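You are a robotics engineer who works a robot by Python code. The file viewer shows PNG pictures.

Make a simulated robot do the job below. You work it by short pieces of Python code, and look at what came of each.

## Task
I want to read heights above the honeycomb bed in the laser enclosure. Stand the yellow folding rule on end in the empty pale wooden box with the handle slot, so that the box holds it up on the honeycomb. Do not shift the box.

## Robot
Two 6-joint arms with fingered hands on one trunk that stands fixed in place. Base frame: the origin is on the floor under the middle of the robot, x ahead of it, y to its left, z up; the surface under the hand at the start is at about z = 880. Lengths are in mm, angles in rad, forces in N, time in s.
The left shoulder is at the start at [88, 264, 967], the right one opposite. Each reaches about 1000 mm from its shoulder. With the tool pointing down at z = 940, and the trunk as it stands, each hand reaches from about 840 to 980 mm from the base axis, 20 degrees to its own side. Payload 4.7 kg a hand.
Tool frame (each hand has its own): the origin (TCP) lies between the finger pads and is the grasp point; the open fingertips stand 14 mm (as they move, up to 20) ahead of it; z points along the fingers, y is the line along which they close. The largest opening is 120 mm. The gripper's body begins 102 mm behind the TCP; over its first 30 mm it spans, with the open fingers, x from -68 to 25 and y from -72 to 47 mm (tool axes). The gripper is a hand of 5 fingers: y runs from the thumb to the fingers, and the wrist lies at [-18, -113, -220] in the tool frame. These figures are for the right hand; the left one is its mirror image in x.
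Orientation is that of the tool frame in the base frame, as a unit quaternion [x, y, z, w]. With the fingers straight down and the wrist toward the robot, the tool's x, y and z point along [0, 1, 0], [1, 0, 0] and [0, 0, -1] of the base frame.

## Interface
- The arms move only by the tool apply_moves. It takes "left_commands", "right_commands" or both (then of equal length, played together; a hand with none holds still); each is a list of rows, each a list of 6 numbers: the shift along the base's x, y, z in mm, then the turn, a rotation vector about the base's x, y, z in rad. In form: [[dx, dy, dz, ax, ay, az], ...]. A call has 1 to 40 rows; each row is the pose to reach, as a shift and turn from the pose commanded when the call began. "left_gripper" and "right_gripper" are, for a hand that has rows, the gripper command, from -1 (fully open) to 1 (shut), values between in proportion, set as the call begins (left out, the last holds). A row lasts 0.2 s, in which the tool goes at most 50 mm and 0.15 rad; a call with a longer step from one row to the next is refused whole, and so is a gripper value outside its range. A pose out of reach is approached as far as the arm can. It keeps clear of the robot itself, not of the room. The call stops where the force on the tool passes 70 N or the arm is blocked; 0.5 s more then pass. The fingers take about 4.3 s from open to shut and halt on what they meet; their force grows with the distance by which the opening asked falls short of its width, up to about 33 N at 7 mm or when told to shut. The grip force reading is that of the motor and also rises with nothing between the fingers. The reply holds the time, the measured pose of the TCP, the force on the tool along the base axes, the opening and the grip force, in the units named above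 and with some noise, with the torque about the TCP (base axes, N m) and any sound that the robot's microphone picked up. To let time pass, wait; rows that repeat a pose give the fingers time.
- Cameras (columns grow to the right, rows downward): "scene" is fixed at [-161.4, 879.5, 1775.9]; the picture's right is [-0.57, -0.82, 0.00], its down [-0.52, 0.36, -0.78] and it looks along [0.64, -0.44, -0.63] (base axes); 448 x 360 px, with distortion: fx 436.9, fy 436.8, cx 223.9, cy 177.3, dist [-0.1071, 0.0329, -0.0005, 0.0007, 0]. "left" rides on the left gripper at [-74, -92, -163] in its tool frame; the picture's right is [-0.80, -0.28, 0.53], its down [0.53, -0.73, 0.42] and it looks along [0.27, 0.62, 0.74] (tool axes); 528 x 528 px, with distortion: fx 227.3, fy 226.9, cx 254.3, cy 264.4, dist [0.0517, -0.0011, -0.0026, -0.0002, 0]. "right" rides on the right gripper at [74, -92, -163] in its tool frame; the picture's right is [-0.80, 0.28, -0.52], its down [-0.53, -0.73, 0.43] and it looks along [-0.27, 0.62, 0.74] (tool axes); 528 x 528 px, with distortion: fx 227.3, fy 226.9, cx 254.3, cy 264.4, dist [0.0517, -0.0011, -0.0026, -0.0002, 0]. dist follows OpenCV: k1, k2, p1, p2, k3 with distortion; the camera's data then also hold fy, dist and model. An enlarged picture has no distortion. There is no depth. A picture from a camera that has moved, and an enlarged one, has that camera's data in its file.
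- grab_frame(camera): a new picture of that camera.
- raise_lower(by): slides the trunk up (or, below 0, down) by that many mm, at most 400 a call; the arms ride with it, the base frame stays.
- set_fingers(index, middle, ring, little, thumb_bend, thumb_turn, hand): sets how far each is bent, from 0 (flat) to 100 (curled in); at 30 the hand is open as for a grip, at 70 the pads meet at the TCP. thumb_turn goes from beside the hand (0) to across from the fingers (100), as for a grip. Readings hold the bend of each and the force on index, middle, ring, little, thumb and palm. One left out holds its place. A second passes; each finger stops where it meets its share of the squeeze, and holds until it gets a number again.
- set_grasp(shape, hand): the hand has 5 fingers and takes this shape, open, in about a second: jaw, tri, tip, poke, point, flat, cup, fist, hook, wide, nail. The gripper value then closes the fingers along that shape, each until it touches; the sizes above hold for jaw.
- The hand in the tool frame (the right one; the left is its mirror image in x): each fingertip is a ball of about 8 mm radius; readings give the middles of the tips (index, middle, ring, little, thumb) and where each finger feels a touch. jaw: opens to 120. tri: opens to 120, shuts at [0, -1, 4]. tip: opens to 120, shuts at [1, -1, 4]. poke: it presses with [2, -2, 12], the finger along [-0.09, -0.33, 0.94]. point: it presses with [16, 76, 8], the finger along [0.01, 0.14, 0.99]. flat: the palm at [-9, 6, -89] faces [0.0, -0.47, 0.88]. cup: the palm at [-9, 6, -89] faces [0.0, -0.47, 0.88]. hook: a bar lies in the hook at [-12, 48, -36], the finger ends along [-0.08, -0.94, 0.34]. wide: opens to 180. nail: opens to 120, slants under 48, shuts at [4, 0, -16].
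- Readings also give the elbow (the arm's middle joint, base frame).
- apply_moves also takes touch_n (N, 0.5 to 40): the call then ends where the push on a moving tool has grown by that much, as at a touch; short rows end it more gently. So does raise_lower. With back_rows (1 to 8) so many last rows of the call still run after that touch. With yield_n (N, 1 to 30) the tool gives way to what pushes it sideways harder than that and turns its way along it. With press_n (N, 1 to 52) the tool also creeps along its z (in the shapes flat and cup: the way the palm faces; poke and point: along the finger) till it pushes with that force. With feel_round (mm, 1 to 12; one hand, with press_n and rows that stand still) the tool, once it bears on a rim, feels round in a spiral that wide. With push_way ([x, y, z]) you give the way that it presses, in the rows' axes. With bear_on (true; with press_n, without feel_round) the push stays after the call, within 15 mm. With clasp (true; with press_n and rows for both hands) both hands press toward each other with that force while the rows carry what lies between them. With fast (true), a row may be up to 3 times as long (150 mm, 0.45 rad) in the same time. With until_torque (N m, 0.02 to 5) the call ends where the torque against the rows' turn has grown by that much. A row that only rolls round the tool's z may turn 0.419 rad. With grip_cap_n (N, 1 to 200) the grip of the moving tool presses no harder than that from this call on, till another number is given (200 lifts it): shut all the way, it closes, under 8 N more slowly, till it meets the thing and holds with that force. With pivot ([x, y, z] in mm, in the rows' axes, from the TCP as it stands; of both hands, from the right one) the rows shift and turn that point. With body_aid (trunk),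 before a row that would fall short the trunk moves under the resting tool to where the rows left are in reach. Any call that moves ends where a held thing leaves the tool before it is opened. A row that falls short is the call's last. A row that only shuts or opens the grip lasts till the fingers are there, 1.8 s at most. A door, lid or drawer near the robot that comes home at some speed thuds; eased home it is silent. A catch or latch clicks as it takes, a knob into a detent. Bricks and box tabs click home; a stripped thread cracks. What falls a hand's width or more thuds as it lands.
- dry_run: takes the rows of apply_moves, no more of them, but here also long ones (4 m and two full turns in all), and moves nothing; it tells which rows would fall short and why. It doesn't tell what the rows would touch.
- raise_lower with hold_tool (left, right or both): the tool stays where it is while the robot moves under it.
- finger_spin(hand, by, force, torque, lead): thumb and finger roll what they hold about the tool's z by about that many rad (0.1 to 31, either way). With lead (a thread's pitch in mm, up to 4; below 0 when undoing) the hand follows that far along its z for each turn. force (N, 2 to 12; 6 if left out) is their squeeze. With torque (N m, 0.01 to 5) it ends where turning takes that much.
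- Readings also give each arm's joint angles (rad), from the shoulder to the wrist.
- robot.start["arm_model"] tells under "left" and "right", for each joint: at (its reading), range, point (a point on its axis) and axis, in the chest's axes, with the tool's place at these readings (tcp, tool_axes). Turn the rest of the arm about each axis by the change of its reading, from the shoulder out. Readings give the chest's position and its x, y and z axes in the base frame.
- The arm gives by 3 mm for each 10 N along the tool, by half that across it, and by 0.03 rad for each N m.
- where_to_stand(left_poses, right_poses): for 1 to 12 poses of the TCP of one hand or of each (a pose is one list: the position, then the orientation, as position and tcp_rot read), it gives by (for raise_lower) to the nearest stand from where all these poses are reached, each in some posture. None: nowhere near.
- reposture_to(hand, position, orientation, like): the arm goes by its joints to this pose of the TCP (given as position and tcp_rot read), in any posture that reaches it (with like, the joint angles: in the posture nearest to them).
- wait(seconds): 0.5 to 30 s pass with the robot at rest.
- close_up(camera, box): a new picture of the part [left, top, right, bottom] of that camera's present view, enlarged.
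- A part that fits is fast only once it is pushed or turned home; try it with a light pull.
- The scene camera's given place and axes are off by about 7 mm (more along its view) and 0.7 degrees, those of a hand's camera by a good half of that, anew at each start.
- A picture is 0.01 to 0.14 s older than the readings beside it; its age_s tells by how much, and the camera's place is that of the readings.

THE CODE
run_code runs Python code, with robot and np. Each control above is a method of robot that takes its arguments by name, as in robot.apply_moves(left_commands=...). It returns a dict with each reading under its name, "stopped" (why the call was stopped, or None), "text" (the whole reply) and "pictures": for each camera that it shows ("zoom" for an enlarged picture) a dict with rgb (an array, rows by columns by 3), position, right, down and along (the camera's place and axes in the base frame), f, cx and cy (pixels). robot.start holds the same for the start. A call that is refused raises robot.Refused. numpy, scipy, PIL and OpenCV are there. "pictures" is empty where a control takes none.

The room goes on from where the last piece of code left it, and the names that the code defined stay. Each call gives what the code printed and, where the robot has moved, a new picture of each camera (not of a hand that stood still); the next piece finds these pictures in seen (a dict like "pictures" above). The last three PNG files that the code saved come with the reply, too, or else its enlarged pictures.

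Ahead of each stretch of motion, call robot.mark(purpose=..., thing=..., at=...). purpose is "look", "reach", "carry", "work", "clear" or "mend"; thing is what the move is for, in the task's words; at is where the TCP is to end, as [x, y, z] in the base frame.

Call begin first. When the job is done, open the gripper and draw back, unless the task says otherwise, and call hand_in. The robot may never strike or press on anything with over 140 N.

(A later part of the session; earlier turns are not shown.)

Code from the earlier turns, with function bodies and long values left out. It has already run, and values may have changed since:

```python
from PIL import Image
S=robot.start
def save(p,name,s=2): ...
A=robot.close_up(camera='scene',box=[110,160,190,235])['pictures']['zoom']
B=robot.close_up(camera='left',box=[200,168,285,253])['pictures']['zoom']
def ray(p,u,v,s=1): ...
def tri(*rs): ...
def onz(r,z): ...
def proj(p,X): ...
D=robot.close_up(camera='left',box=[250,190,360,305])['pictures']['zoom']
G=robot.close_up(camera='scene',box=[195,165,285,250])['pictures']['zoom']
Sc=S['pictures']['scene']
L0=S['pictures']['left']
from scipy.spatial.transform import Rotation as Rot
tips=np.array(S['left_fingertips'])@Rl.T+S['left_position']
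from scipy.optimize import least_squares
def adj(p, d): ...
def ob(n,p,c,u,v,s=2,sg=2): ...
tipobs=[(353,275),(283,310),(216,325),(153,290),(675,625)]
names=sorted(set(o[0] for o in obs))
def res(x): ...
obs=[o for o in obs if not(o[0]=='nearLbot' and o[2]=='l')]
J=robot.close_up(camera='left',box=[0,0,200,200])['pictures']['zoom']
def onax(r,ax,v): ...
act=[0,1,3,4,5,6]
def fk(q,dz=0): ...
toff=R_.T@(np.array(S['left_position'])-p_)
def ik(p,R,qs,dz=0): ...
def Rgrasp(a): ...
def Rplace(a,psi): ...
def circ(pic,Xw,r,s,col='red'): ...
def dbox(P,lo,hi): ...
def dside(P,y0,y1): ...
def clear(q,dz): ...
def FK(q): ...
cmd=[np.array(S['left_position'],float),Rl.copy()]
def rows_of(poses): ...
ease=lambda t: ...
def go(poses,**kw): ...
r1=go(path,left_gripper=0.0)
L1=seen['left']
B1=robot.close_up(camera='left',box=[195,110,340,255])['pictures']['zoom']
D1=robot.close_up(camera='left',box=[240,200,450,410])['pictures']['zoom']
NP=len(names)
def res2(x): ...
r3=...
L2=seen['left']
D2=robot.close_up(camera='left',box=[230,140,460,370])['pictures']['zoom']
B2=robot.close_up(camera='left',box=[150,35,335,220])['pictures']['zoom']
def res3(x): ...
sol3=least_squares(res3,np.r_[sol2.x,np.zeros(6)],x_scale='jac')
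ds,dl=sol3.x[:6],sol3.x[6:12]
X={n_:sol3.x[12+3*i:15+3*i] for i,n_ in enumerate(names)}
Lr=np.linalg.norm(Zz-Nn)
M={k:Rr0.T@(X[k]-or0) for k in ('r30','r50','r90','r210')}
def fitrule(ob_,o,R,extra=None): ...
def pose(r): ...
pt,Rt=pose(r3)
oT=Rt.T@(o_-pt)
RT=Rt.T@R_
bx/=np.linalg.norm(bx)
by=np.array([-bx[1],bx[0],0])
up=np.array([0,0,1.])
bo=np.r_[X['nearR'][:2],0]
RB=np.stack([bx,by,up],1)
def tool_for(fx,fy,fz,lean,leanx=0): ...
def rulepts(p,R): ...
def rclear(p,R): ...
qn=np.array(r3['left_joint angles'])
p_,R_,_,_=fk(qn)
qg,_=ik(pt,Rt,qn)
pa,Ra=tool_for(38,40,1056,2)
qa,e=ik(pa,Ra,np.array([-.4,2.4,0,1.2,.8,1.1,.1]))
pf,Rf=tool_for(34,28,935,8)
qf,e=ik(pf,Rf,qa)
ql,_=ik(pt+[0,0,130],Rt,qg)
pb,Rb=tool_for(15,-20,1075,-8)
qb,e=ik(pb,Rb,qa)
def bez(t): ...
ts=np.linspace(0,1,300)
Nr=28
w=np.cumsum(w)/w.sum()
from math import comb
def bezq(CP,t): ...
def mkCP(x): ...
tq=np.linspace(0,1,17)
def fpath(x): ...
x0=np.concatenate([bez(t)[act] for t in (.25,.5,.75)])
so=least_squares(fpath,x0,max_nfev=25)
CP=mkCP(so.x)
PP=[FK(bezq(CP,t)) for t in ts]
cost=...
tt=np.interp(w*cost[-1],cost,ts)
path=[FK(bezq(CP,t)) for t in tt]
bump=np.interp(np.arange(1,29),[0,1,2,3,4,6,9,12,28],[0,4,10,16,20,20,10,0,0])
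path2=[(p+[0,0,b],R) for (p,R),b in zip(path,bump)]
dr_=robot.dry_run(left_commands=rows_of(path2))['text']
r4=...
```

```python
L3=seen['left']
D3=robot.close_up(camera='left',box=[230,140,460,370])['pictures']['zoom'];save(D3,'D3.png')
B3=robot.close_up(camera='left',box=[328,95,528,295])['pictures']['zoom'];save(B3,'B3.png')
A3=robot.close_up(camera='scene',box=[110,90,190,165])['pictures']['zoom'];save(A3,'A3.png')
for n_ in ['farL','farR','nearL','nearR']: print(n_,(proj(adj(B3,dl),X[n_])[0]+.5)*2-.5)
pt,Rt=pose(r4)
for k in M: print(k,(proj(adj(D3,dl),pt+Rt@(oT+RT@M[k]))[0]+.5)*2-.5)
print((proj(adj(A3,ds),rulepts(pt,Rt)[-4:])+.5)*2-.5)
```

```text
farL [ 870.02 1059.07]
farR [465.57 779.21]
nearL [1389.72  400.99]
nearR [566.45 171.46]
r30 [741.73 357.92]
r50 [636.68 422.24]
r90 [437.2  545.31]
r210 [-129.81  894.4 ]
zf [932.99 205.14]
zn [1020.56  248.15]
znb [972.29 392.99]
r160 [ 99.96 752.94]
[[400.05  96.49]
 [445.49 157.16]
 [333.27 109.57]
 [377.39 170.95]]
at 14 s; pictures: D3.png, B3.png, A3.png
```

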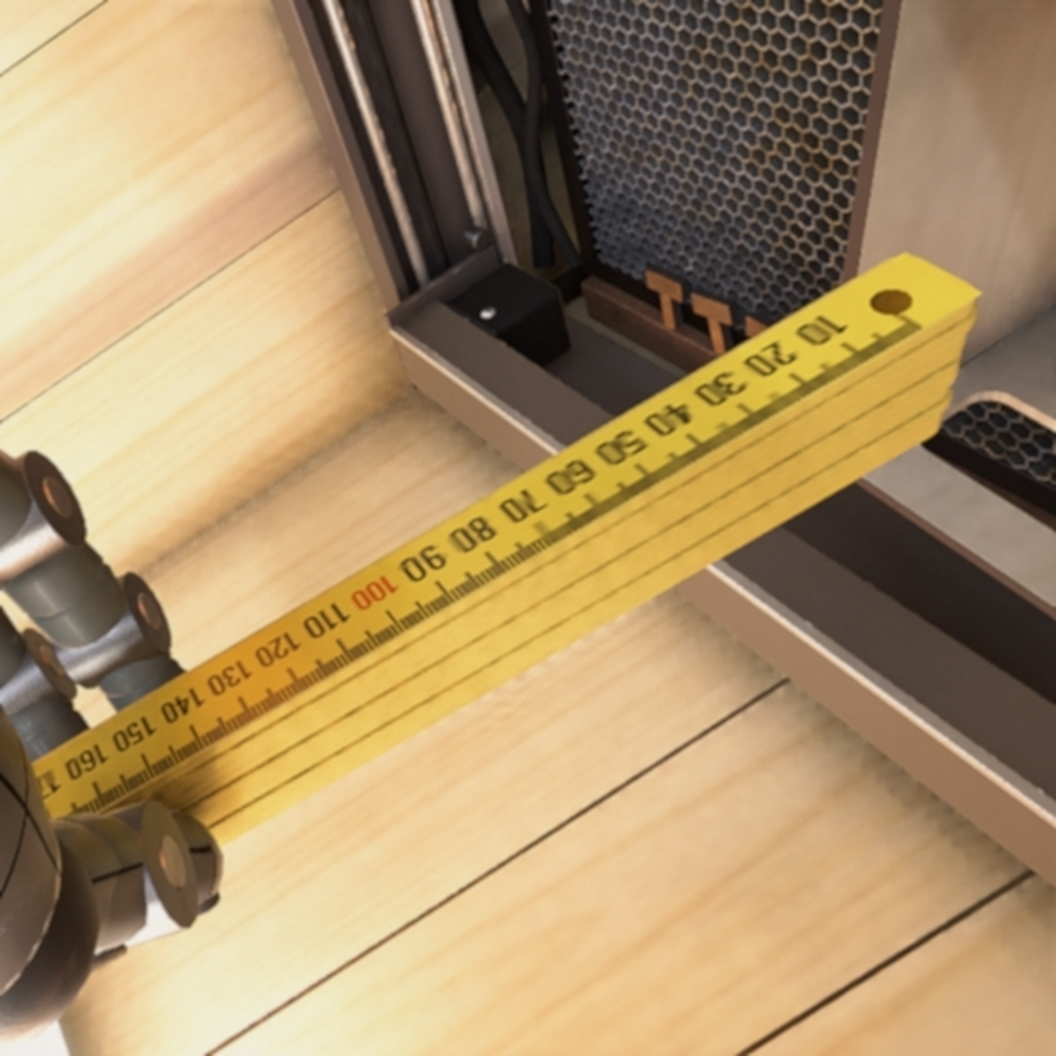

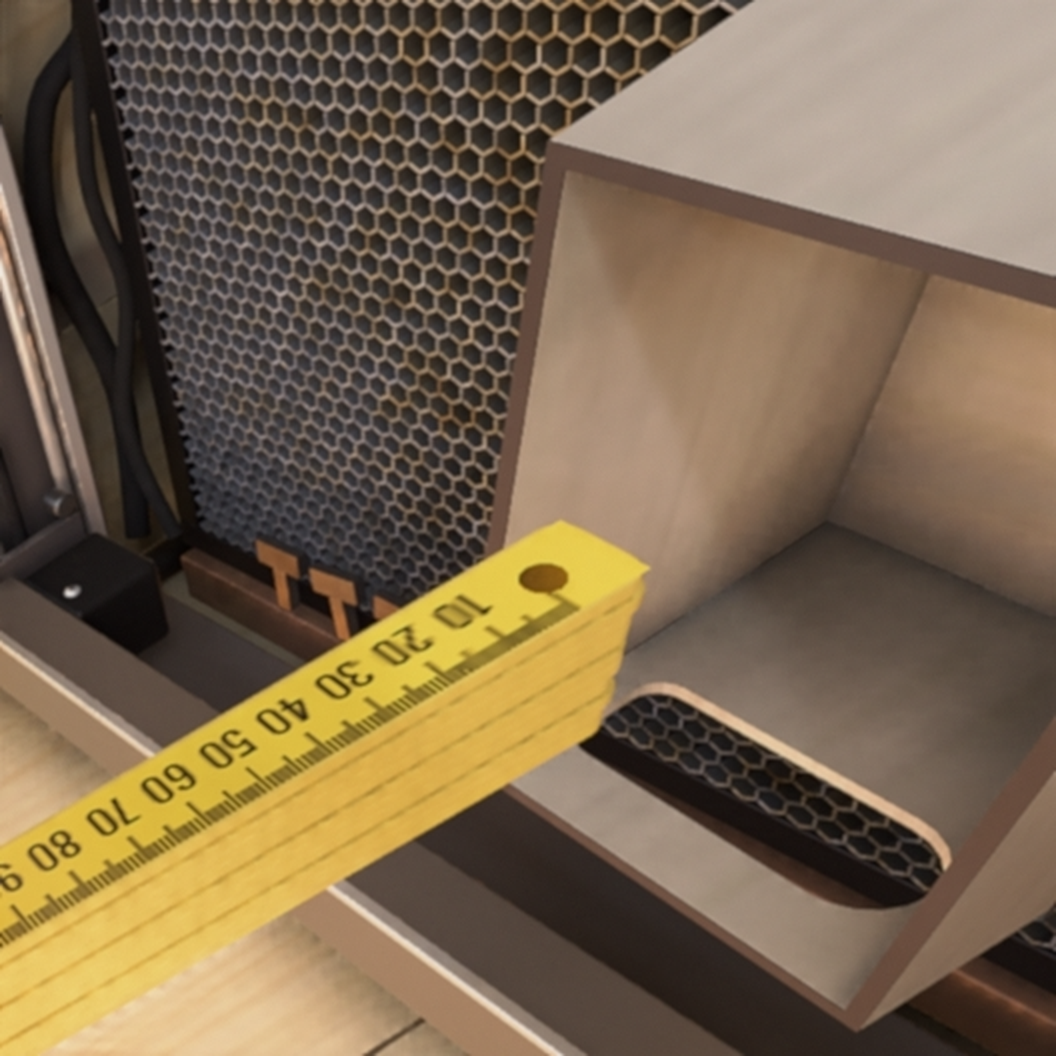

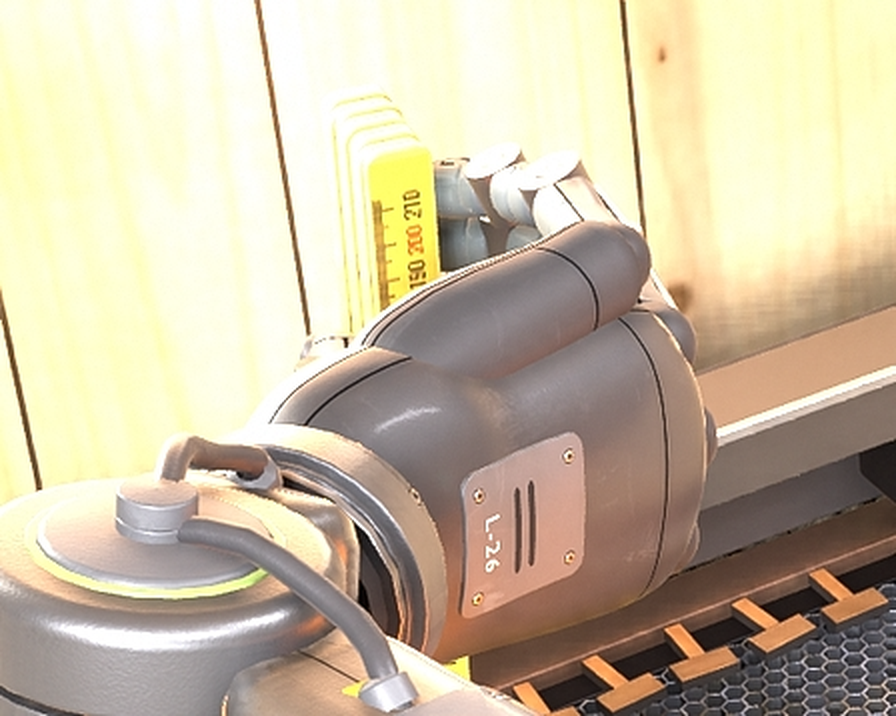

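```python
lm={'nearR':(551,140),'farL':(858,1033),'screw':(72,592),'T1':(257,540)}
for n_,uv in lm.items(): print(n_,uv,(proj(adj(B3,dl),X[n_])[0]+.5)*2-.5,(proj(B3,X[n_])[0]+.5)*2-.5)
print(B3['f'])
for P_,r_ in ((L0,S),(B,S),(L1,r1),(B1,r1),(D1,r1),(L2,r3),(B2,r3),(D2,r3),(L3,r4),(B3,r4),(D3,r4)):
    p,R=pose(r_);print(R.T@(P_['position']-p),R.T@P_['along']*100,R.T@P_['right']*100)
Z3=robot.close_up(camera='left',box=[300,170,400,270])['pictures']['zoom'];save(Z3,'Z3.png')
save(L3,'L3.png')
kn=tri(ray(adj(Sc,ds),202,443,3),ray(adj(J,dl),786,943,2),ray(adj(L1,dl),174,62,1));print(kn)
print(proj(adj(L3,dl),np.array([kn[0],X['knot']]))*2+.5)
```

```text
nearR (551, 140) [566.45 171.46] [549.61 186.85]
farL (858, 1033) [ 870.02 1059.07] [ 851.39 1061.35]
screw (72, 592) [ 78.03 608.39] [ 76.01 615.25]
T1 (257, 540) [263.91 559.11] [260.66 567.51]
618.0
[ -74.63  -92.13 -163.86] [26.43 62.19 73.71] [-80.36 -28.07  52.49]
[ -74.63  -92.13 -163.86] [26.43 62.19 73.71] [-80.36 -28.07  52.49]
[ -76.54  -94.09 -162.51] [26.83 62.09 73.65] [-80.32 -27.81  52.7 ]
[ -76.54  -94.09 -162.51] [26.83 62.09 73.65] [-80.32 -27.81  52.7 ]
[ -76.54  -94.09 -162.51] [26.83 62.09 73.65] [-80.32 -27.81  52.7 ]
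[ -74.99  -91.88 -161.65] [26.61 62.2  73.63] [-80.35 -27.88  52.59]
[ -74.99  -91.88 -161.65] [26.61 62.2  73.63] [-80.35 -27.88  52.59]
[ -74.99  -91.88 -161.65] [26.61 62.2  73.63] [-80.35 -27.88  52.59]
[ -73.46  -90.92 -161.8 ] [26.38 62.28 73.66] [-80.38 -28.03  52.48]
[ -73.46  -90.92 -161.8 ] [26.38 62.28 73.66] [-80.38 -28.03  52.48]
[ -73.46  -90.92 -161.8 ] [26.38 62.28 73.66] [-80.38 -28.03  52.48]
(array([ 870.52,  684.87, 1119.97]), [1.0, 1.7, 1.3])
[[1082.43 1000.45]
 [ 687.75  516.62]]
at 14 s; pictures: Z3.png, L3.png
```

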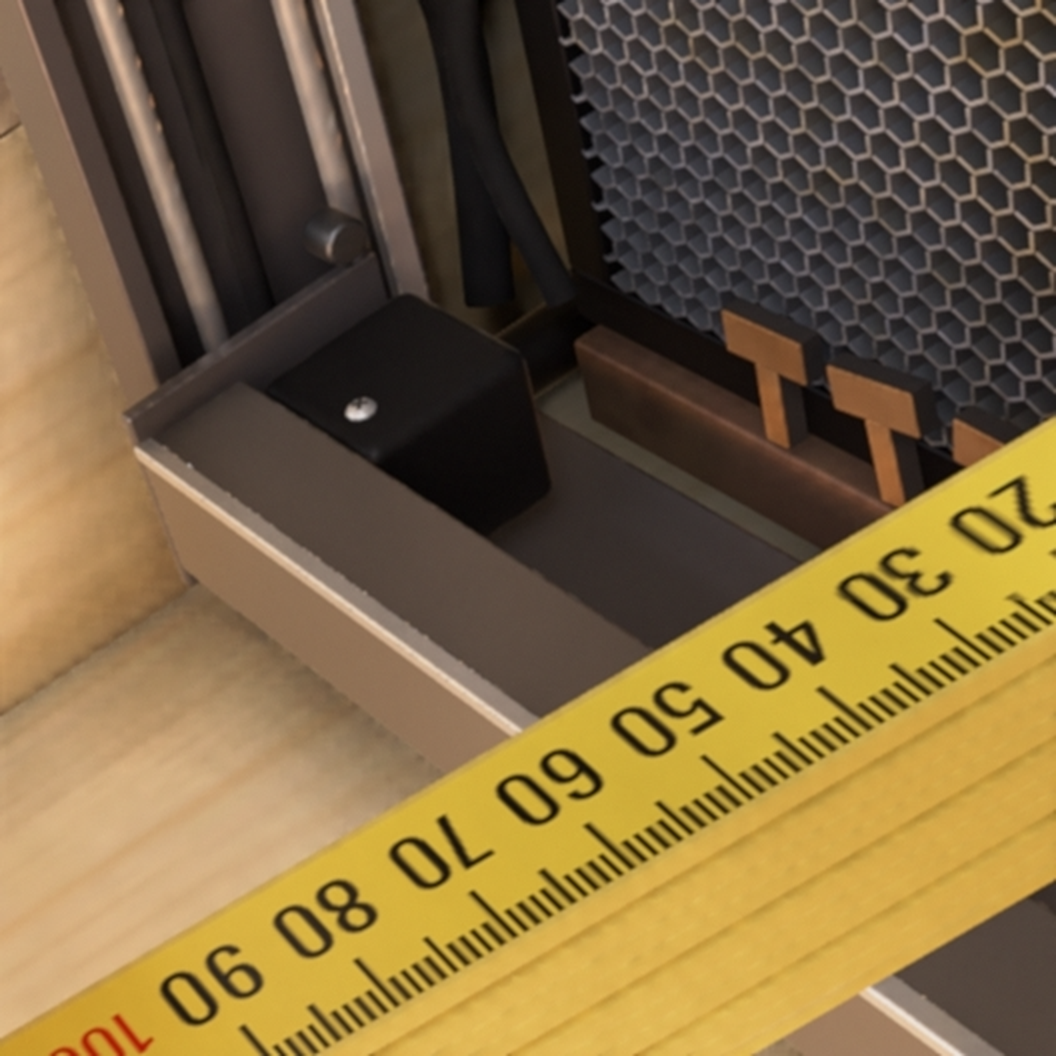

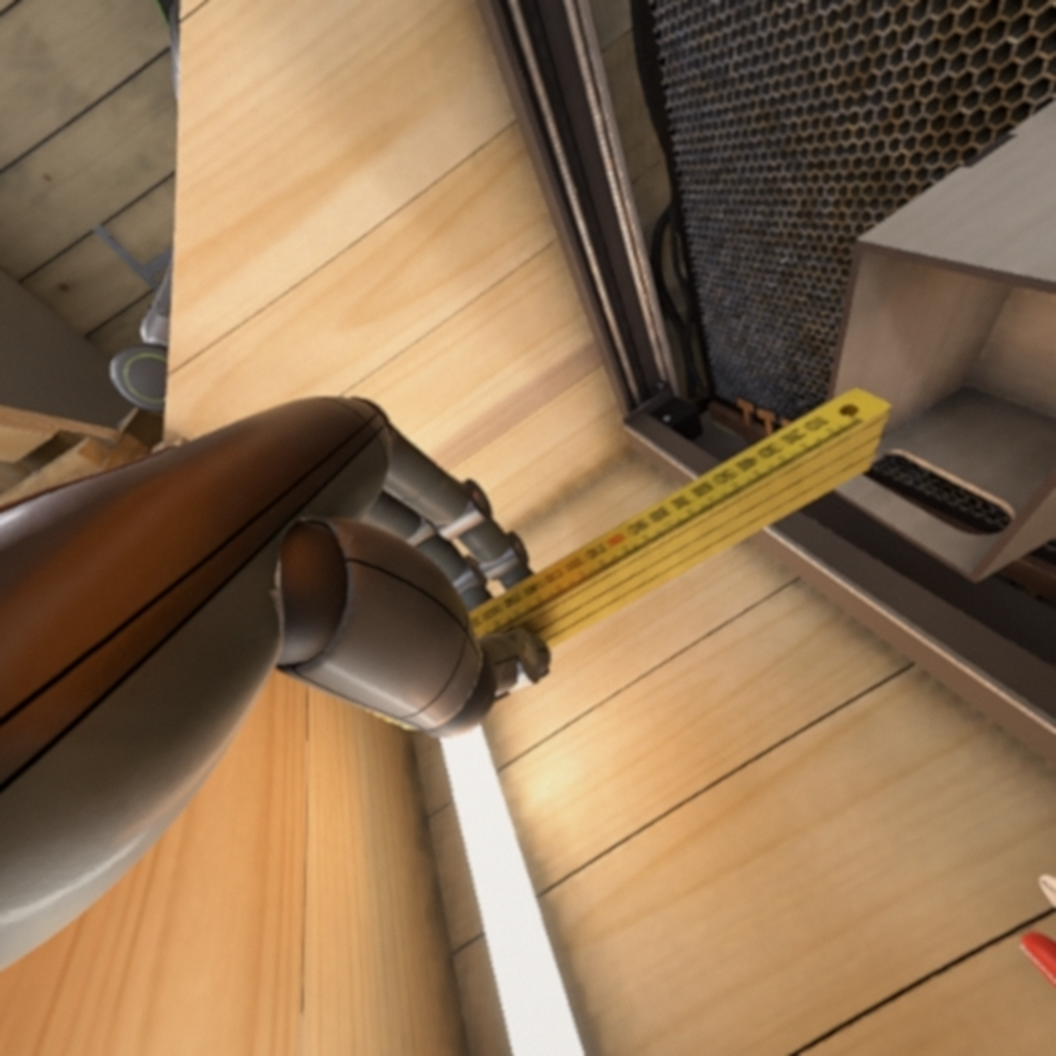

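```python
for n_,uv in dict(nearR=(551,140),farL=(858,1033)).items(): ob(n_,B3,'l3',*uv)
ob('screw',Z3,'l3',361,409);ob('T1',Z3,'l3',722,308)
def bundle(views,xinit):
    nv=len(views);b=12+3*NP
    def f(x):
        Ee={v:x[b+6*i:b+6*i+6] for i,v in enumerate(views)}
        d={v:x[6:12]+Ee[v] for v in views};d['s']=x[:6];X={n:x[12+3*i:15+3*i] for i,n in enumerate(names)}
        sg_=np.array([.6,.6,.6,.0015,.0015,.0015])
        r=list(d['s']/np.array([5,5,8,.009,.009,.009]))+list(x[6:12]/np.array([3,3,4.5,.006,.006,.006]))
        for v in views: r+=list(Ee[v]/sg_)
        for n,p,c,u_,v,s,sg in obs:
            r+=list(((proj(adj(p,d[c]),X[n])[0]+.5)*s-.5-[u_,v])/sg)
        r+=list((((proj(adj(G,d['s']),tips)+.5)*2-.5-np.array(tipobs))/9).ravel())
        for n in ('farR','nearR','nearL'): r.append((X[n][2]-X['farL'][2])/.4)
        r+=list((X['nearR']-X['nearRbot'])[:2]/.5)+list((X['nearL']-X['nearLbot'])[:2]/.5)+[(X['nearRbot'][2]-X['nearLbot'][2])/.5]
        for n in ('r90','r50','r30'): r.append((X[n][2]-X['r210'][2])/.4)
        for n in ('T3','T5'): r.append((X[n][2]-X['T1'][2])/.4)
        return np.array(r)
    s=least_squares(f,np.r_[xinit,np.zeros(b+6*nv-len(xinit))],x_scale='jac');x=s.x
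    return s,x[:6],x[6:12],{v:x[b+6*i:b+6*i+6] for i,v in enumerate(views)},{n:x[12+3*i:15+3*i] for i,n in enumerate(names)}
sol4,ds,dl,Ee,X=bundle(['l','l1','l2','l3'],sol3.x)
print(sol4.cost,ds[:3],np.degrees(ds[3:]),dl[:3],np.degrees(dl[3:]))
for v in Ee: print(v,Ee[v][:3],np.degrees(Ee[v][3:]))
for n_ in ['farL','farR','nearL','nearR','nearRbot','r210','r30']: print(n_,X[n_])
zt=X['r210'][2];zb=X['nearRbot'][2];Hr=zt-zb;zrim=X['nearR'][2]
cs=[onz(ray(adj(D,dl+Ee['l']),*uv,2),zt) for uv in [(722,70),(785,85),(210,935),(265,963)]]
Nn=(cs[2]+cs[3])/2;Zz=(cs[0]+cs[1])/2;Lr=np.linalg.norm(Zz-Nn);u=X['r30']-X['r210'];u[2]=0;u/=np.linalg.norm(u)
Rr0=np.stack([-u,np.cross([0,0,1],-u),[0,0,1]],1);or0=Zz-[0,0,Hr/2]
M={k:Rr0.T@(X[k]-or0) for k in ('r30','r50','r90','r210')}
M['zf']=np.array([0.5,-7.8,Hr/2]);M['zn']=np.array([0.5,7.8,Hr/2]);M['znb']=np.array([2,8,-Hr/2]);M['r160']=M['r90']+(M['r210']-M['r90'])*70/120
print(M,Hr,Lr)
d3=adj(D3,dl+Ee['l3']);a3=adj(A3,ds)
o_,R_=fitrule([('r30',d3,(720,388)),('r50',d3,(621,447)),('r90',d3,(422,564)),('r160',d3,(87,761)),('zf',d3,(906,250)),('zn',d3,(983,293)),('znb',d3,(938,434)),('r210',a3,(411,205))],pt+Rt@oT,Rt@RT)
bx=(X['farR']+X['farL']-X['nearR']-X['nearL']);bx[2]=0;bx/=np.linalg.norm(bx);by=np.array([-bx[1],bx[0],0]);bo=np.r_[X['nearR'][:2],0];RB=np.stack([bx,by,up],1)
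print('foot in box frame',(o_-bo)@RB,'\naxes deg',np.degrees(RB.T@R_))
print('inner corner',(onz(ray(adj(B3,dl+Ee['l3']),566,170,2),zrim)-bo)@RB)
o2,d2_=ray(adj(B3,dl+Ee['l3']),828,522,2)
for z in (zb+2,zb+4,zb+6): print((onz((o2,d2_),z)-bo)@RB)
print((X['farR']-bo)@RB)
print(Rt.T@(o_-pt),oT)
```

```text
15.632595401323881 [-1.56 -9.7   2.86] [ 0.28 -0.23 -0.1 ] [ 0.1  -0.18  2.85] [-0.3   0.04  0.64]
l [ 0.14 -0.15 -0.08] [ 0.01 -0.04 -0.01]
l1 [-0.17  0.1   0.26] [-0.01  0.03  0.03]
l2 [-0.29 -0.12 -0.3 ] [0.04 0.01 0.01]
l3 [0.32 0.17 0.18] [-0.06  0.    0.  ]
farL [ 798.16  570.18 1030.45]
farR [ 785.01  478.76 1030.58]
nearL [ 649.13  590.84 1030.37]
nearR [ 636.54  499.56 1030.43]
nearRbot [636.25 499.95 930.09]
r210 [483.32 529.11 964.25]
r30 [577.26 378.83 964.22]
{'r30': array([41.28, -2.11, 17.05]), 'r50': array([61.28, -2.16, 17.08]), 'r90': array([100.32,  -2.11,  17.08]), 'r210': array([218.51,  -2.11,  17.08]), 'zf': array([ 0.5 , -7.8 , 17.08]), 'zn': array([ 0.5 ,  7.8 , 17.08]), 'znb': array([  2.  ,   8.  , -17.08]), 'r160': array([169.26,  -2.11,  17.08])} 34.16057475562775 233.00711877038145
fit 2.655200295188058 [8.68 0.9  4.88] [-0.09 -2.65  1.14]
foot in box frame [  47.49   43.92 1060.9 ] 
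axes deg [[ -2.38  -1.52 -57.23]
 [ -2.19  57.24  -1.43]
 [ 57.2    2.13  -2.44]]
inner corner [   3.69    3.11 1030.43]
[148.86   2.81 932.09]
[146.72   3.85 934.09]
[144.59   4.88 936.09]
[ 149.92   -0.11 1030.58]
[-160.32   17.36   42.27] [-166.18   20.44   34.79]
at 14 s; pictures: none, as the robot has not moved
```

```python
oT=cmd[1].T@(o_-cmd[0]);RT=cmd[1].T@R_   # relative to the commanded pose
p1,R1=tool_for(32,28,949,7.5)
p0,R0_=cmd[0].copy(),cmd[1].copy();rv=Rot.from_matrix(R1@R0_.T).as_rotvec()
path=[(p0+(p1-p0)*ease(t),Rot.from_rotvec(rv*ease(t)).as_matrix()@R0_) for t in np.linspace(0,1,11)[1:]]
q=np.array(r4['left_joint angles'])
for p,R in path:
    q,e=ik(p,R,q);Q=(rulepts(p,R)-bo)@RB;Q=Q[Q[:,2]<1045]
    print(p.round(),q,round(e,1),clear(q,0),Q[:,:2].min(0) if len(Q) else None)
dr_=robot.dry_run(left_commands=rows_of(path))['text'];print(dr_)
if 'every row is in reach' in dr_:
    robot.mark(purpose='carry',thing='yellow folding rule',at=(p1-[0,0,14]).round().tolist())
    r5=go(path)
    D4=robot.close_up(camera='left',box=[230,140,460,370])['pictures']['zoom'];save(D4,'D4.png')
    B4=robot.close_up(camera='left',box=[268,130,528,390])['pictures']['zoom'];save(B4,'B4.png')
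    A4=robot.close_up(camera='scene',box=[110,120,200,235])['pictures']['zoom'];save(A4,'A4.png')
```

```text
[ 674.  531. 1224.] [-0.37  2.47  0.    1.14  0.73  1.19  0.07] 0.0 ('wr-left', 59, 0.318) None
[ 673.  529. 1215.] [-0.36  2.46  0.    1.17  0.71  1.17  0.05] 0.0 ('wr-left', 61, 0.32) None
[ 672.  526. 1202.] [-0.35  2.45  0.    1.21  0.69  1.14  0.03] 0.0 ('wr-left', 63, 0.32) [26.95 31.66]
[ 670.  522. 1187.] [-0.33  2.43  0.    1.27  0.67  1.1   0.01] 0.0 ('wr-left', 66, 0.318) [24.29 28.06]
[ 668.  517. 1170.] [-0.32  2.42  0.    1.32  0.65  1.07 -0.02] 0.0 ('wr-left', 70, 0.311) [22.15 25.49]
[ 666.  513. 1154.] [-0.31  2.4   0.    1.37  0.63  1.03 -0.04] 0.0 ('wr-left', 75, 0.302) [19.72 20.84]
[ 665.  509. 1138.] [-0.31  2.39  0.    1.41  0.61  1.   -0.07] 0.0 ('wr-left', 79, 0.293) [17.7  15.87]
[ 663.  505. 1126.] [-0.3   2.38  0.    1.44  0.6   0.97 -0.08] 0.0 ('wr-left', 83, 0.284) [16.26 10.93]
[ 662.  503. 1117.] [-0.3   2.37  0.    1.46  0.59  0.95 -0.1 ] 0.0 ('wr-left', 86, 0.277) [15.33  9.16]
[ 662.  502. 1114.] [-0.3   2.37  0.    1.47  0.59  0.95 -0.1 ] 0.0 ('wr-left', 87, 0.275) [15.    8.51]
max step 17.356303794489566 0.015603339119954549
every row is in reach
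left fingertips at the last pose, as now bent (base frame): [[663.0, 492.0, 1101.0], [668.0, 487.0, 1123.0], [667.0, 484.0, 1142.0], [656.0, 483.0, 1163.0], [669.0, 517.0, 1117.0]]
max step 17.356303794489566 0.015603339119954549
t: 16.2
left_position: [664.2, 503.3, 1114.4]
left_tcp_rot: [0.764, -0.152, 0.626, -0.025]
left_force: [0.8, 0.0, -0.5]
left_wrist_torque: [0.04, -0.01, 0.02]
left_finger_gap: 7.2
left_gripper_force: 32.7
left_shape: jaw
left_bend: [66.0, 68.0, 70.0, 71.0, 66.0, 100.0]
left_finger forces: [20.9, 7.3, 2.2, 0.0, 29.1, 0.0]
left_fingertips: [[-1.9, 14.2, 4.2], [13.7, 11.4, 5.0], [32.3, 7.8, -1.5], [48.5, 9.2, -15.2], [0.4, -14.5, 3.4]]
left_touch: [[-1.9, 9.6, 3.8], [12.4, 5.8, 4.0], [31.3, 2.2, -1.1], -, [2.4, -10.2, 2.7]]
left_joint angles: [-0.295, 2.386, 0.0, 1.475, 0.606, 0.941, -0.098]
left_elbow: [154.0, 564.9, 1252.3]
left joints allow a turn about the tool's z of: [1.047, -2.443]
trunk travel left (down, up): [-435.0, 505.0]
chest position: [2.6, 1.5, 957.4]
chest axes: [[1.0, 0.0, -0.0041], [0.0, 1.0, -0.0026], [0.0041, 0.0026, 1.0]]
at 16 s; pictures: scene, left, D4.png, B4.png, A4.png
```

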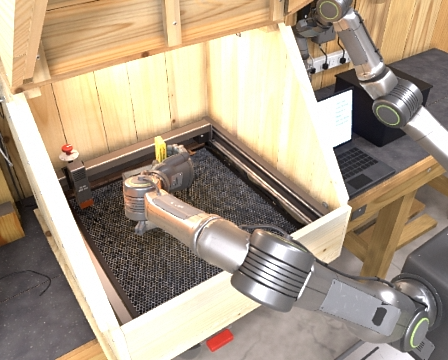

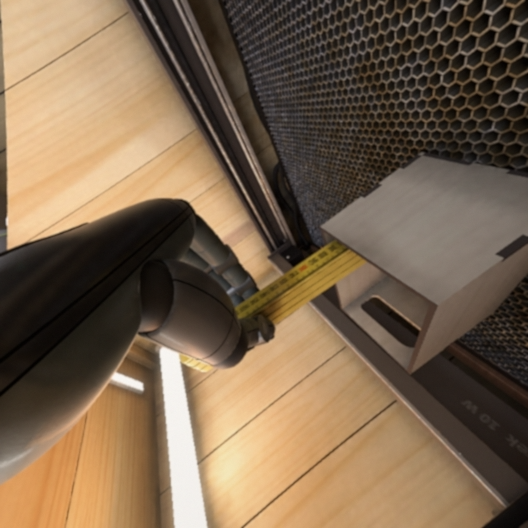

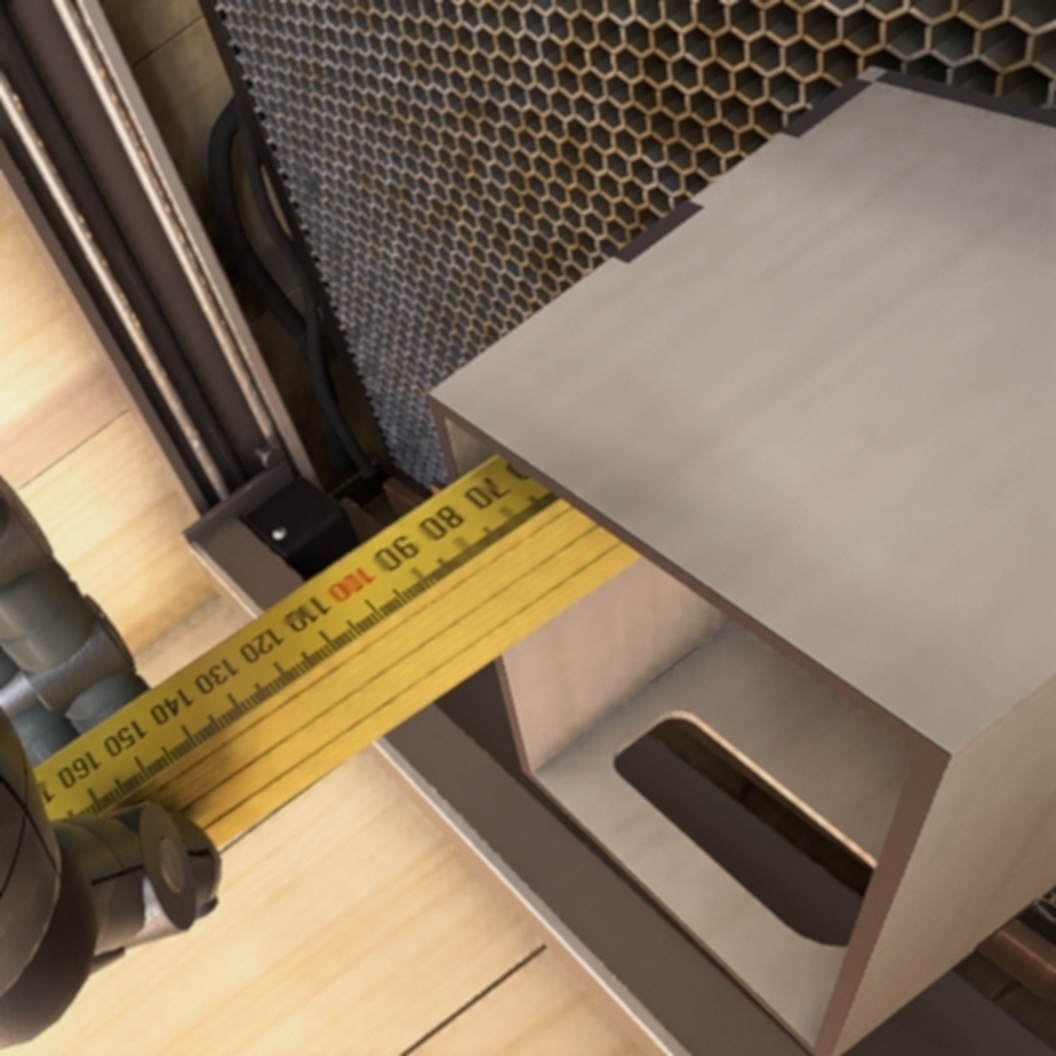

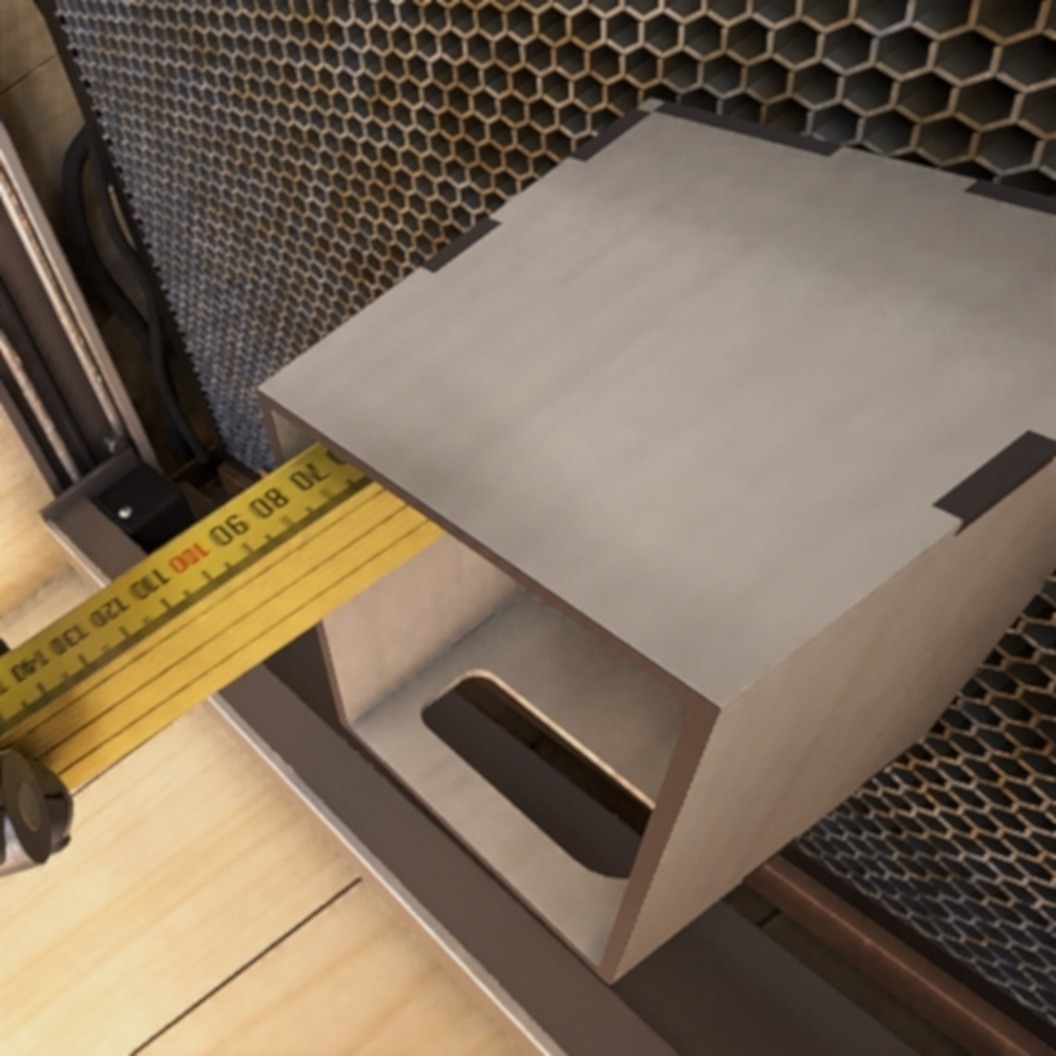

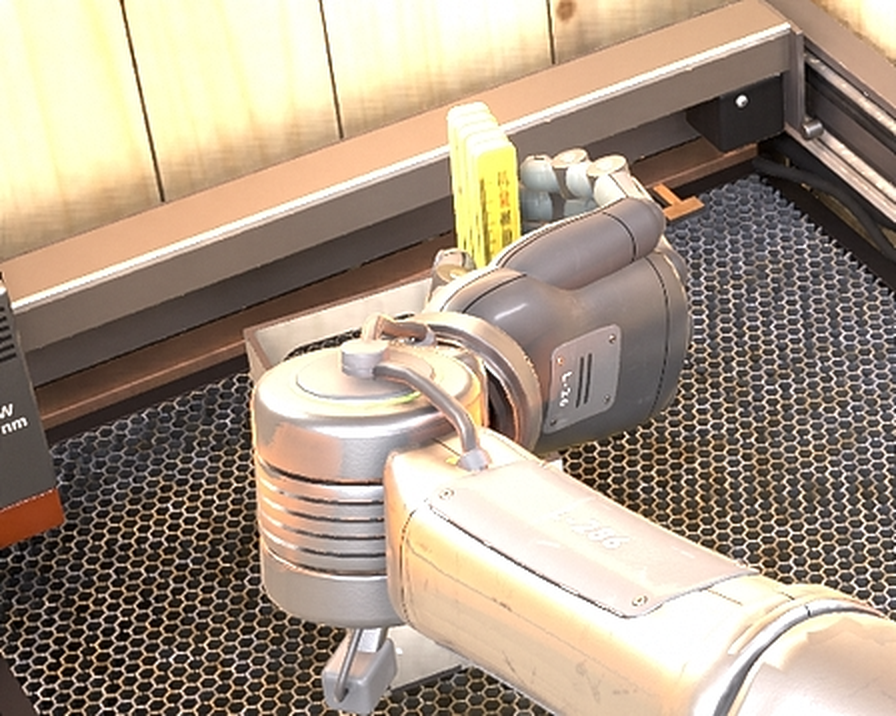

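```python
for n_,uv in dict(nearR=(430,391),nearL=(952,756),nearRbot=(872,64),farR=(524,776),screw=(279,533)).items(): ob(n_,D4,'l4',*uv)
ob('farL',B4,'l4',613,984)
sol5,ds,dl,Ee,X=bundle(['l','l1','l2','l3','l4'],sol4.x)
print(sol5.cost,dl[:3],np.degrees(dl[3:]),Ee['l4'][:3],np.degrees(Ee['l4'][3:]))
for n_ in ['farL','farR','nearL','nearR','nearRbot']: print(n_,X[n_])
zb=X['nearRbot'][2];zrim=X['nearR'][2]
bx=(X['farR']+X['farL']-X['nearR']-X['nearL']);bx[2]=0;bx/=np.linalg.norm(bx);by=np.array([-bx[1],bx[0],0]);bo=np.r_[X['nearR'][:2],0];RB=np.stack([bx,by,up],1)
for k in (70,80,100,120,140): M['r%d'%k]=M['r90']+(M['r210']-M['r90'])*(k-90)/120
d4=adj(D4,dl+Ee['l4']);a4=adj(A4,ds)
def edge_res(pic,edges):
    def f(o,R):
        r=[]
        for (y,z),uvs in edges:
            P=(proj(pic,np.array([o+R@[60,y,z],o+R@[170,y,z]]))+.5)*2-.5;t=(P[1]-P[0])/np.linalg.norm(P[1]-P[0])
            r+=[(t[0]*(uv[1]-P[0][1])-t[1]*(uv[0]-P[0][0]))/3 for uv in uvs]
        return r
    return f
o_,R_=fitrule([('r70',d4,(486,493)),('r80',d4,(441,523)),('r90',d4,(397,553)),('r120',d4,(262,647)),('r140',d4,(172,710)),('r160',d4,(81,771)),('r210',a4,(503,182))],cmd[0]+cmd[1]@oT,cmd[1]@RT,
   edge_res(d4,[((-8,Hr/2),[(497,454),(34,770)]),((8,-Hr/2),[(640,558),(220,850)])]))
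print('foot in box frame',(o_-bo)@RB,'\naxes deg',np.degrees(RB.T@R_))
def gap(o,R):
    out=[]
    for z in (-17,17):
        a_=o+R@[0,-8,z];a_=a_+R[:,0]*(zrim-a_[2])/R[2,0];out.append(((a_-bo)@RB)[:2]-3.3)
    return np.array(out)
print(gap(o_,R_))
print((proj(a4,X['farL'])+.5)*2-.5)
```

```text
47.150673864600286 [1.85 0.81 3.01] [-0.17 -0.08  0.57] [ 0.88  0.94 -0.  ] [ 0.13 -0.08  0.11]
farL [ 798.88  569.88 1029.63]
farR [ 786.74  478.43 1029.54]
nearL [ 648.32  589.17 1029.96]
nearR [ 636.47  498.58 1029.64]
nearRbot [635.75 498.69 930.23]
fit 2.849479035433856 [  4.33 -14.97   0.46] [-5.6  -0.44 -0.3 ]
foot in box frame [ 38.4   14.44 949.46] 
axes deg [[ -1.24   0.66 -57.28]
 [ -2.    57.26   0.7 ]
 [ 57.25   2.01  -1.22]]
[[50.26  0.14]
 [16.26  0.53]]
[[236.77 327.04]]
at 16 s; pictures: none, as the robot has not moved
```

```python
A5=robot.close_up(camera='scene',box=[110,160,190,235])['pictures']['zoom']
im=np.concatenate([A['rgb'],A5['rgb']],1);Image.fromarray(im).resize((im.shape[1]*2,im.shape[0]*2),Image.LANCZOS).save('cmp.png')
D5=robot.close_up(camera='left',box=[228,215,368,355])['pictures']['zoom'];save(D5,'D5.png')
A6=robot.close_up(camera='scene',box=[135,125,200,180])['pictures']['zoom'];save(A6,'A6.png')
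r=sol5.fun;b=12+30
for i,o in enumerate(obs):
    if np.abs(r[b+2*i:b+2*i+2]).max()>1.2: print(o[0],o[2],r[b+2*i:b+2*i+2])
X4={n:sol4.x[12+3*i:15+3*i] for i,n in enumerate(names)}
for o in obs:
    if o[2]=='l4': print(o[0],o[3:5],(proj(adj(o[1],sol4.x[6:12]),X4[o[0]])[0]+.5)*2-.5)
print(D4['position'],D5['position'],D4['age_s'],seen['left']['position'])
```

```text
farL s [-1.68 -0.89]
farR s [-2.36 -0.82]
nearL s [ 2.34 -0.06]
T5 l [-1.21  0.59]
nearR l3 [-1.08 -1.26]
nearR l4 [1.24 1.59]
farR l4 [-0.56 -3.1 ]
farL l4 [-2.41 -0.23]
nearR (430, 391) [443.97 405.84]
nearL (952, 756) [980.36 784.21]
nearRbot (872, 64) [892.24  74.64]
farR (524, 776) [524.34 771.4 ]
screw (279, 533) [279.21 532.65]
farL (613, 984) [610.84 987.34]
[ 512.2  634.3 1100.5] [ 512.2  634.3 1100.5] 0.042 [ 512.2  634.3 1100.5]
at 16 s; pictures: cmp.png, D5.png, A6.png
```

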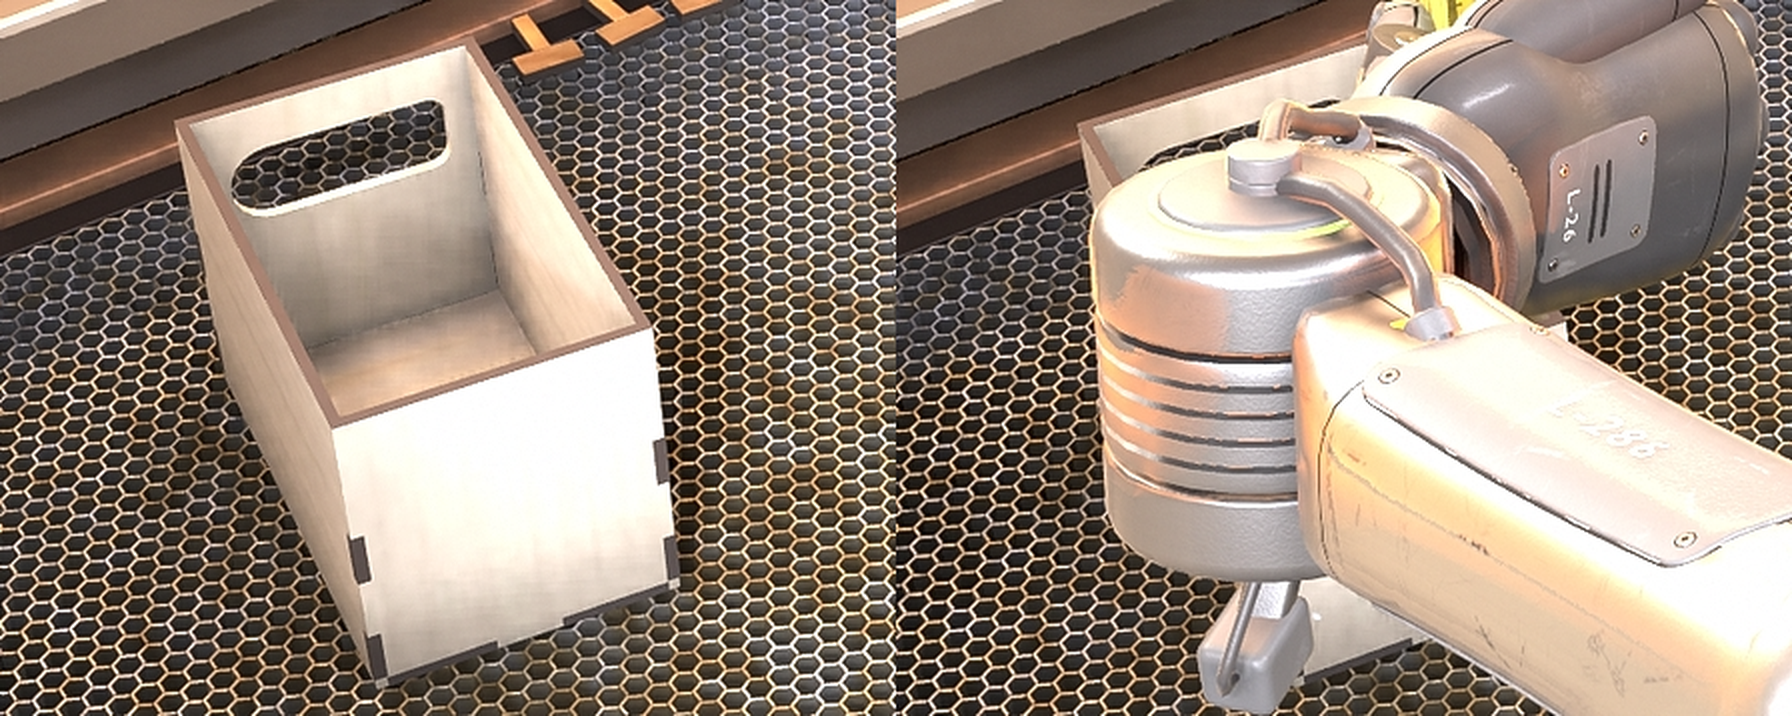

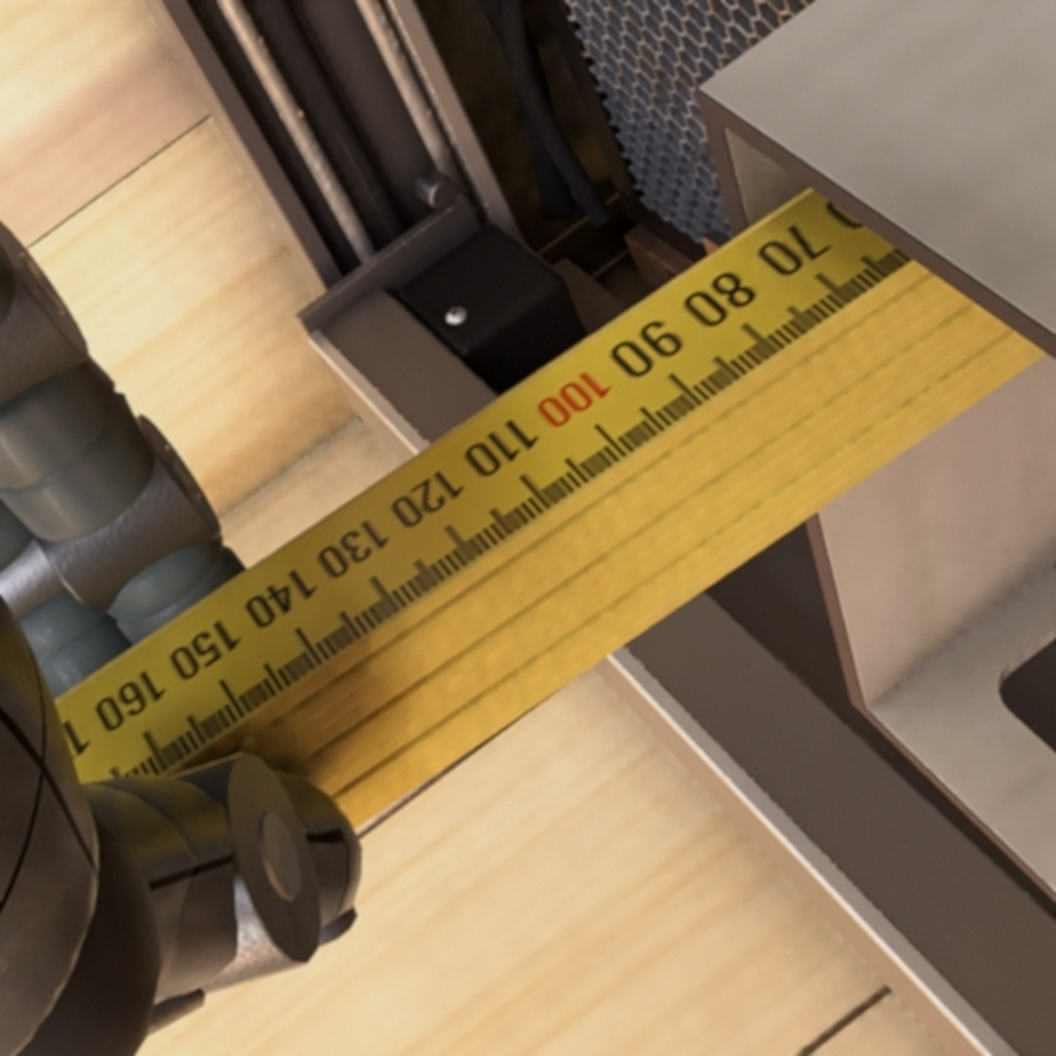

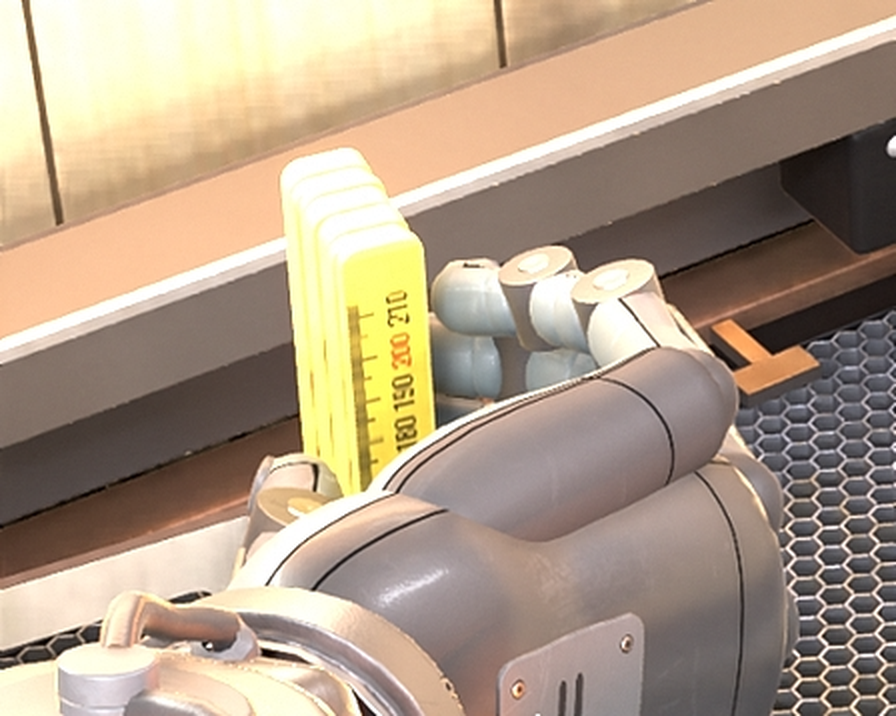

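```python
obs4=[o for o in obs if o[2]=='l4'];obs=[o for o in obs if o[2]!='l4']
ds,dl=sol4.x[:6],sol4.x[6:12]
bn=['farL','farR','nearL','nearR','nearRbot','nearLbot'];bc=np.mean([X4[k] for k in bn[:4]],0)
def moved(m):
    return {k:(bc+Rot.from_rotvec([0,0,m[2]]).apply(v-bc)+[m[0],m[1],0] if k in bn else v) for k,v in X4.items()}
def f(x):
    Xm=moved(x[:3]);r=list(x[3:]/np.array([.8,.8,.8,.002,.002,.002]))
    for n_,p,c,u_,v,s,sg in obs4: r+=list(((proj(adj(p,dl+x[3:]),Xm[n_])[0]+.5)*s-.5-[u_,v])/sg)
    for n_,duv in dict(farL=(6,2),nearR=(16,-5),nearLbot=(19,-2)).items(): r+=list((2*(proj(adj(A,ds),Xm[n_])[0]-proj(adj(A,ds),X4[n_])[0])-duv)/2)
    return r
s_=least_squares(f,np.zeros(9),x_scale='jac');print(s_.cost,'box moved',s_.x[:2],np.degrees(s_.x[2]),s_.x[3:6])
X=moved(s_.x[:3]);e4=s_.x[3:]
zb=X['nearRbot'][2];zrim=X['nearR'][2]
bx=(X['farR']+X['farL']-X['nearR']-X['nearL']);bx[2]=0;bx/=np.linalg.norm(bx);by=np.array([-bx[1],bx[0],0]);bo=np.r_[X['nearR'][:2],0];RB=np.stack([bx,by,up],1)
d5=adj(D5,dl+e4)
o_,R_=fitrule([('r70',d5,(793,251)),('r80',d5,(719,300)),('r90',d5,(646,350)),('r120',d5,(426,501)),('r140',d5,(279,601)),('r160',d5,(132,702)),('r210',adj(A6,ds),(398,308))],o_,R_,
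   edge_res(d5,[((-8,Hr/2),[(809,187),(55,697)]),((8,-Hr/2),[(1047,356),(360,835)])]))
print('foot in box frame',(o_-bo)@RB,'\naxes deg',np.degrees(RB.T@R_));print(gap(o_,R_))
oT=cmd[1].T@(o_-cmd[0]);RT=cmd[1].T@R_
p1,R1=tool_for(35,30,941,8);print(p1-cmd[0],np.degrees(Rot.from_matrix(R1@cmd[1].T).as_rotvec()),gap(p1+R1@oT,R1@RT))
q,e=ik(p1,R1,np.array(r5['left_joint angles']));print(q,e,clear(q,0))
```

```text
9.661354731467775 box moved [-1.5  -2.67] 1.3609550479915253 [ 0.19 -0.39  1.37]
fit 2.9374845511234104 [-0.69 -2.69  0.84] [-0.44 -0.36  0.87]
foot in box frame [ 38.4   14.72 950.3 ] 
axes deg [[ -1.66   0.68 -57.27]
 [ -1.6   57.27   0.72]
 [ 57.25   1.63  -1.64]]
[[49.68  0.97]
 [15.67  1.37]]
[  0.98  -3.21 -10.5 ] [6.52 0.85 0.81] [[48.7   6.05]
 [14.7   6.05]]
[-0.28  2.39  0.    1.5   0.49  0.88 -0.08] 3.6657138844040925e-13 ('wr-left', 104, 0.272)
at 16 s; pictures: none, as the robot has not moved
```

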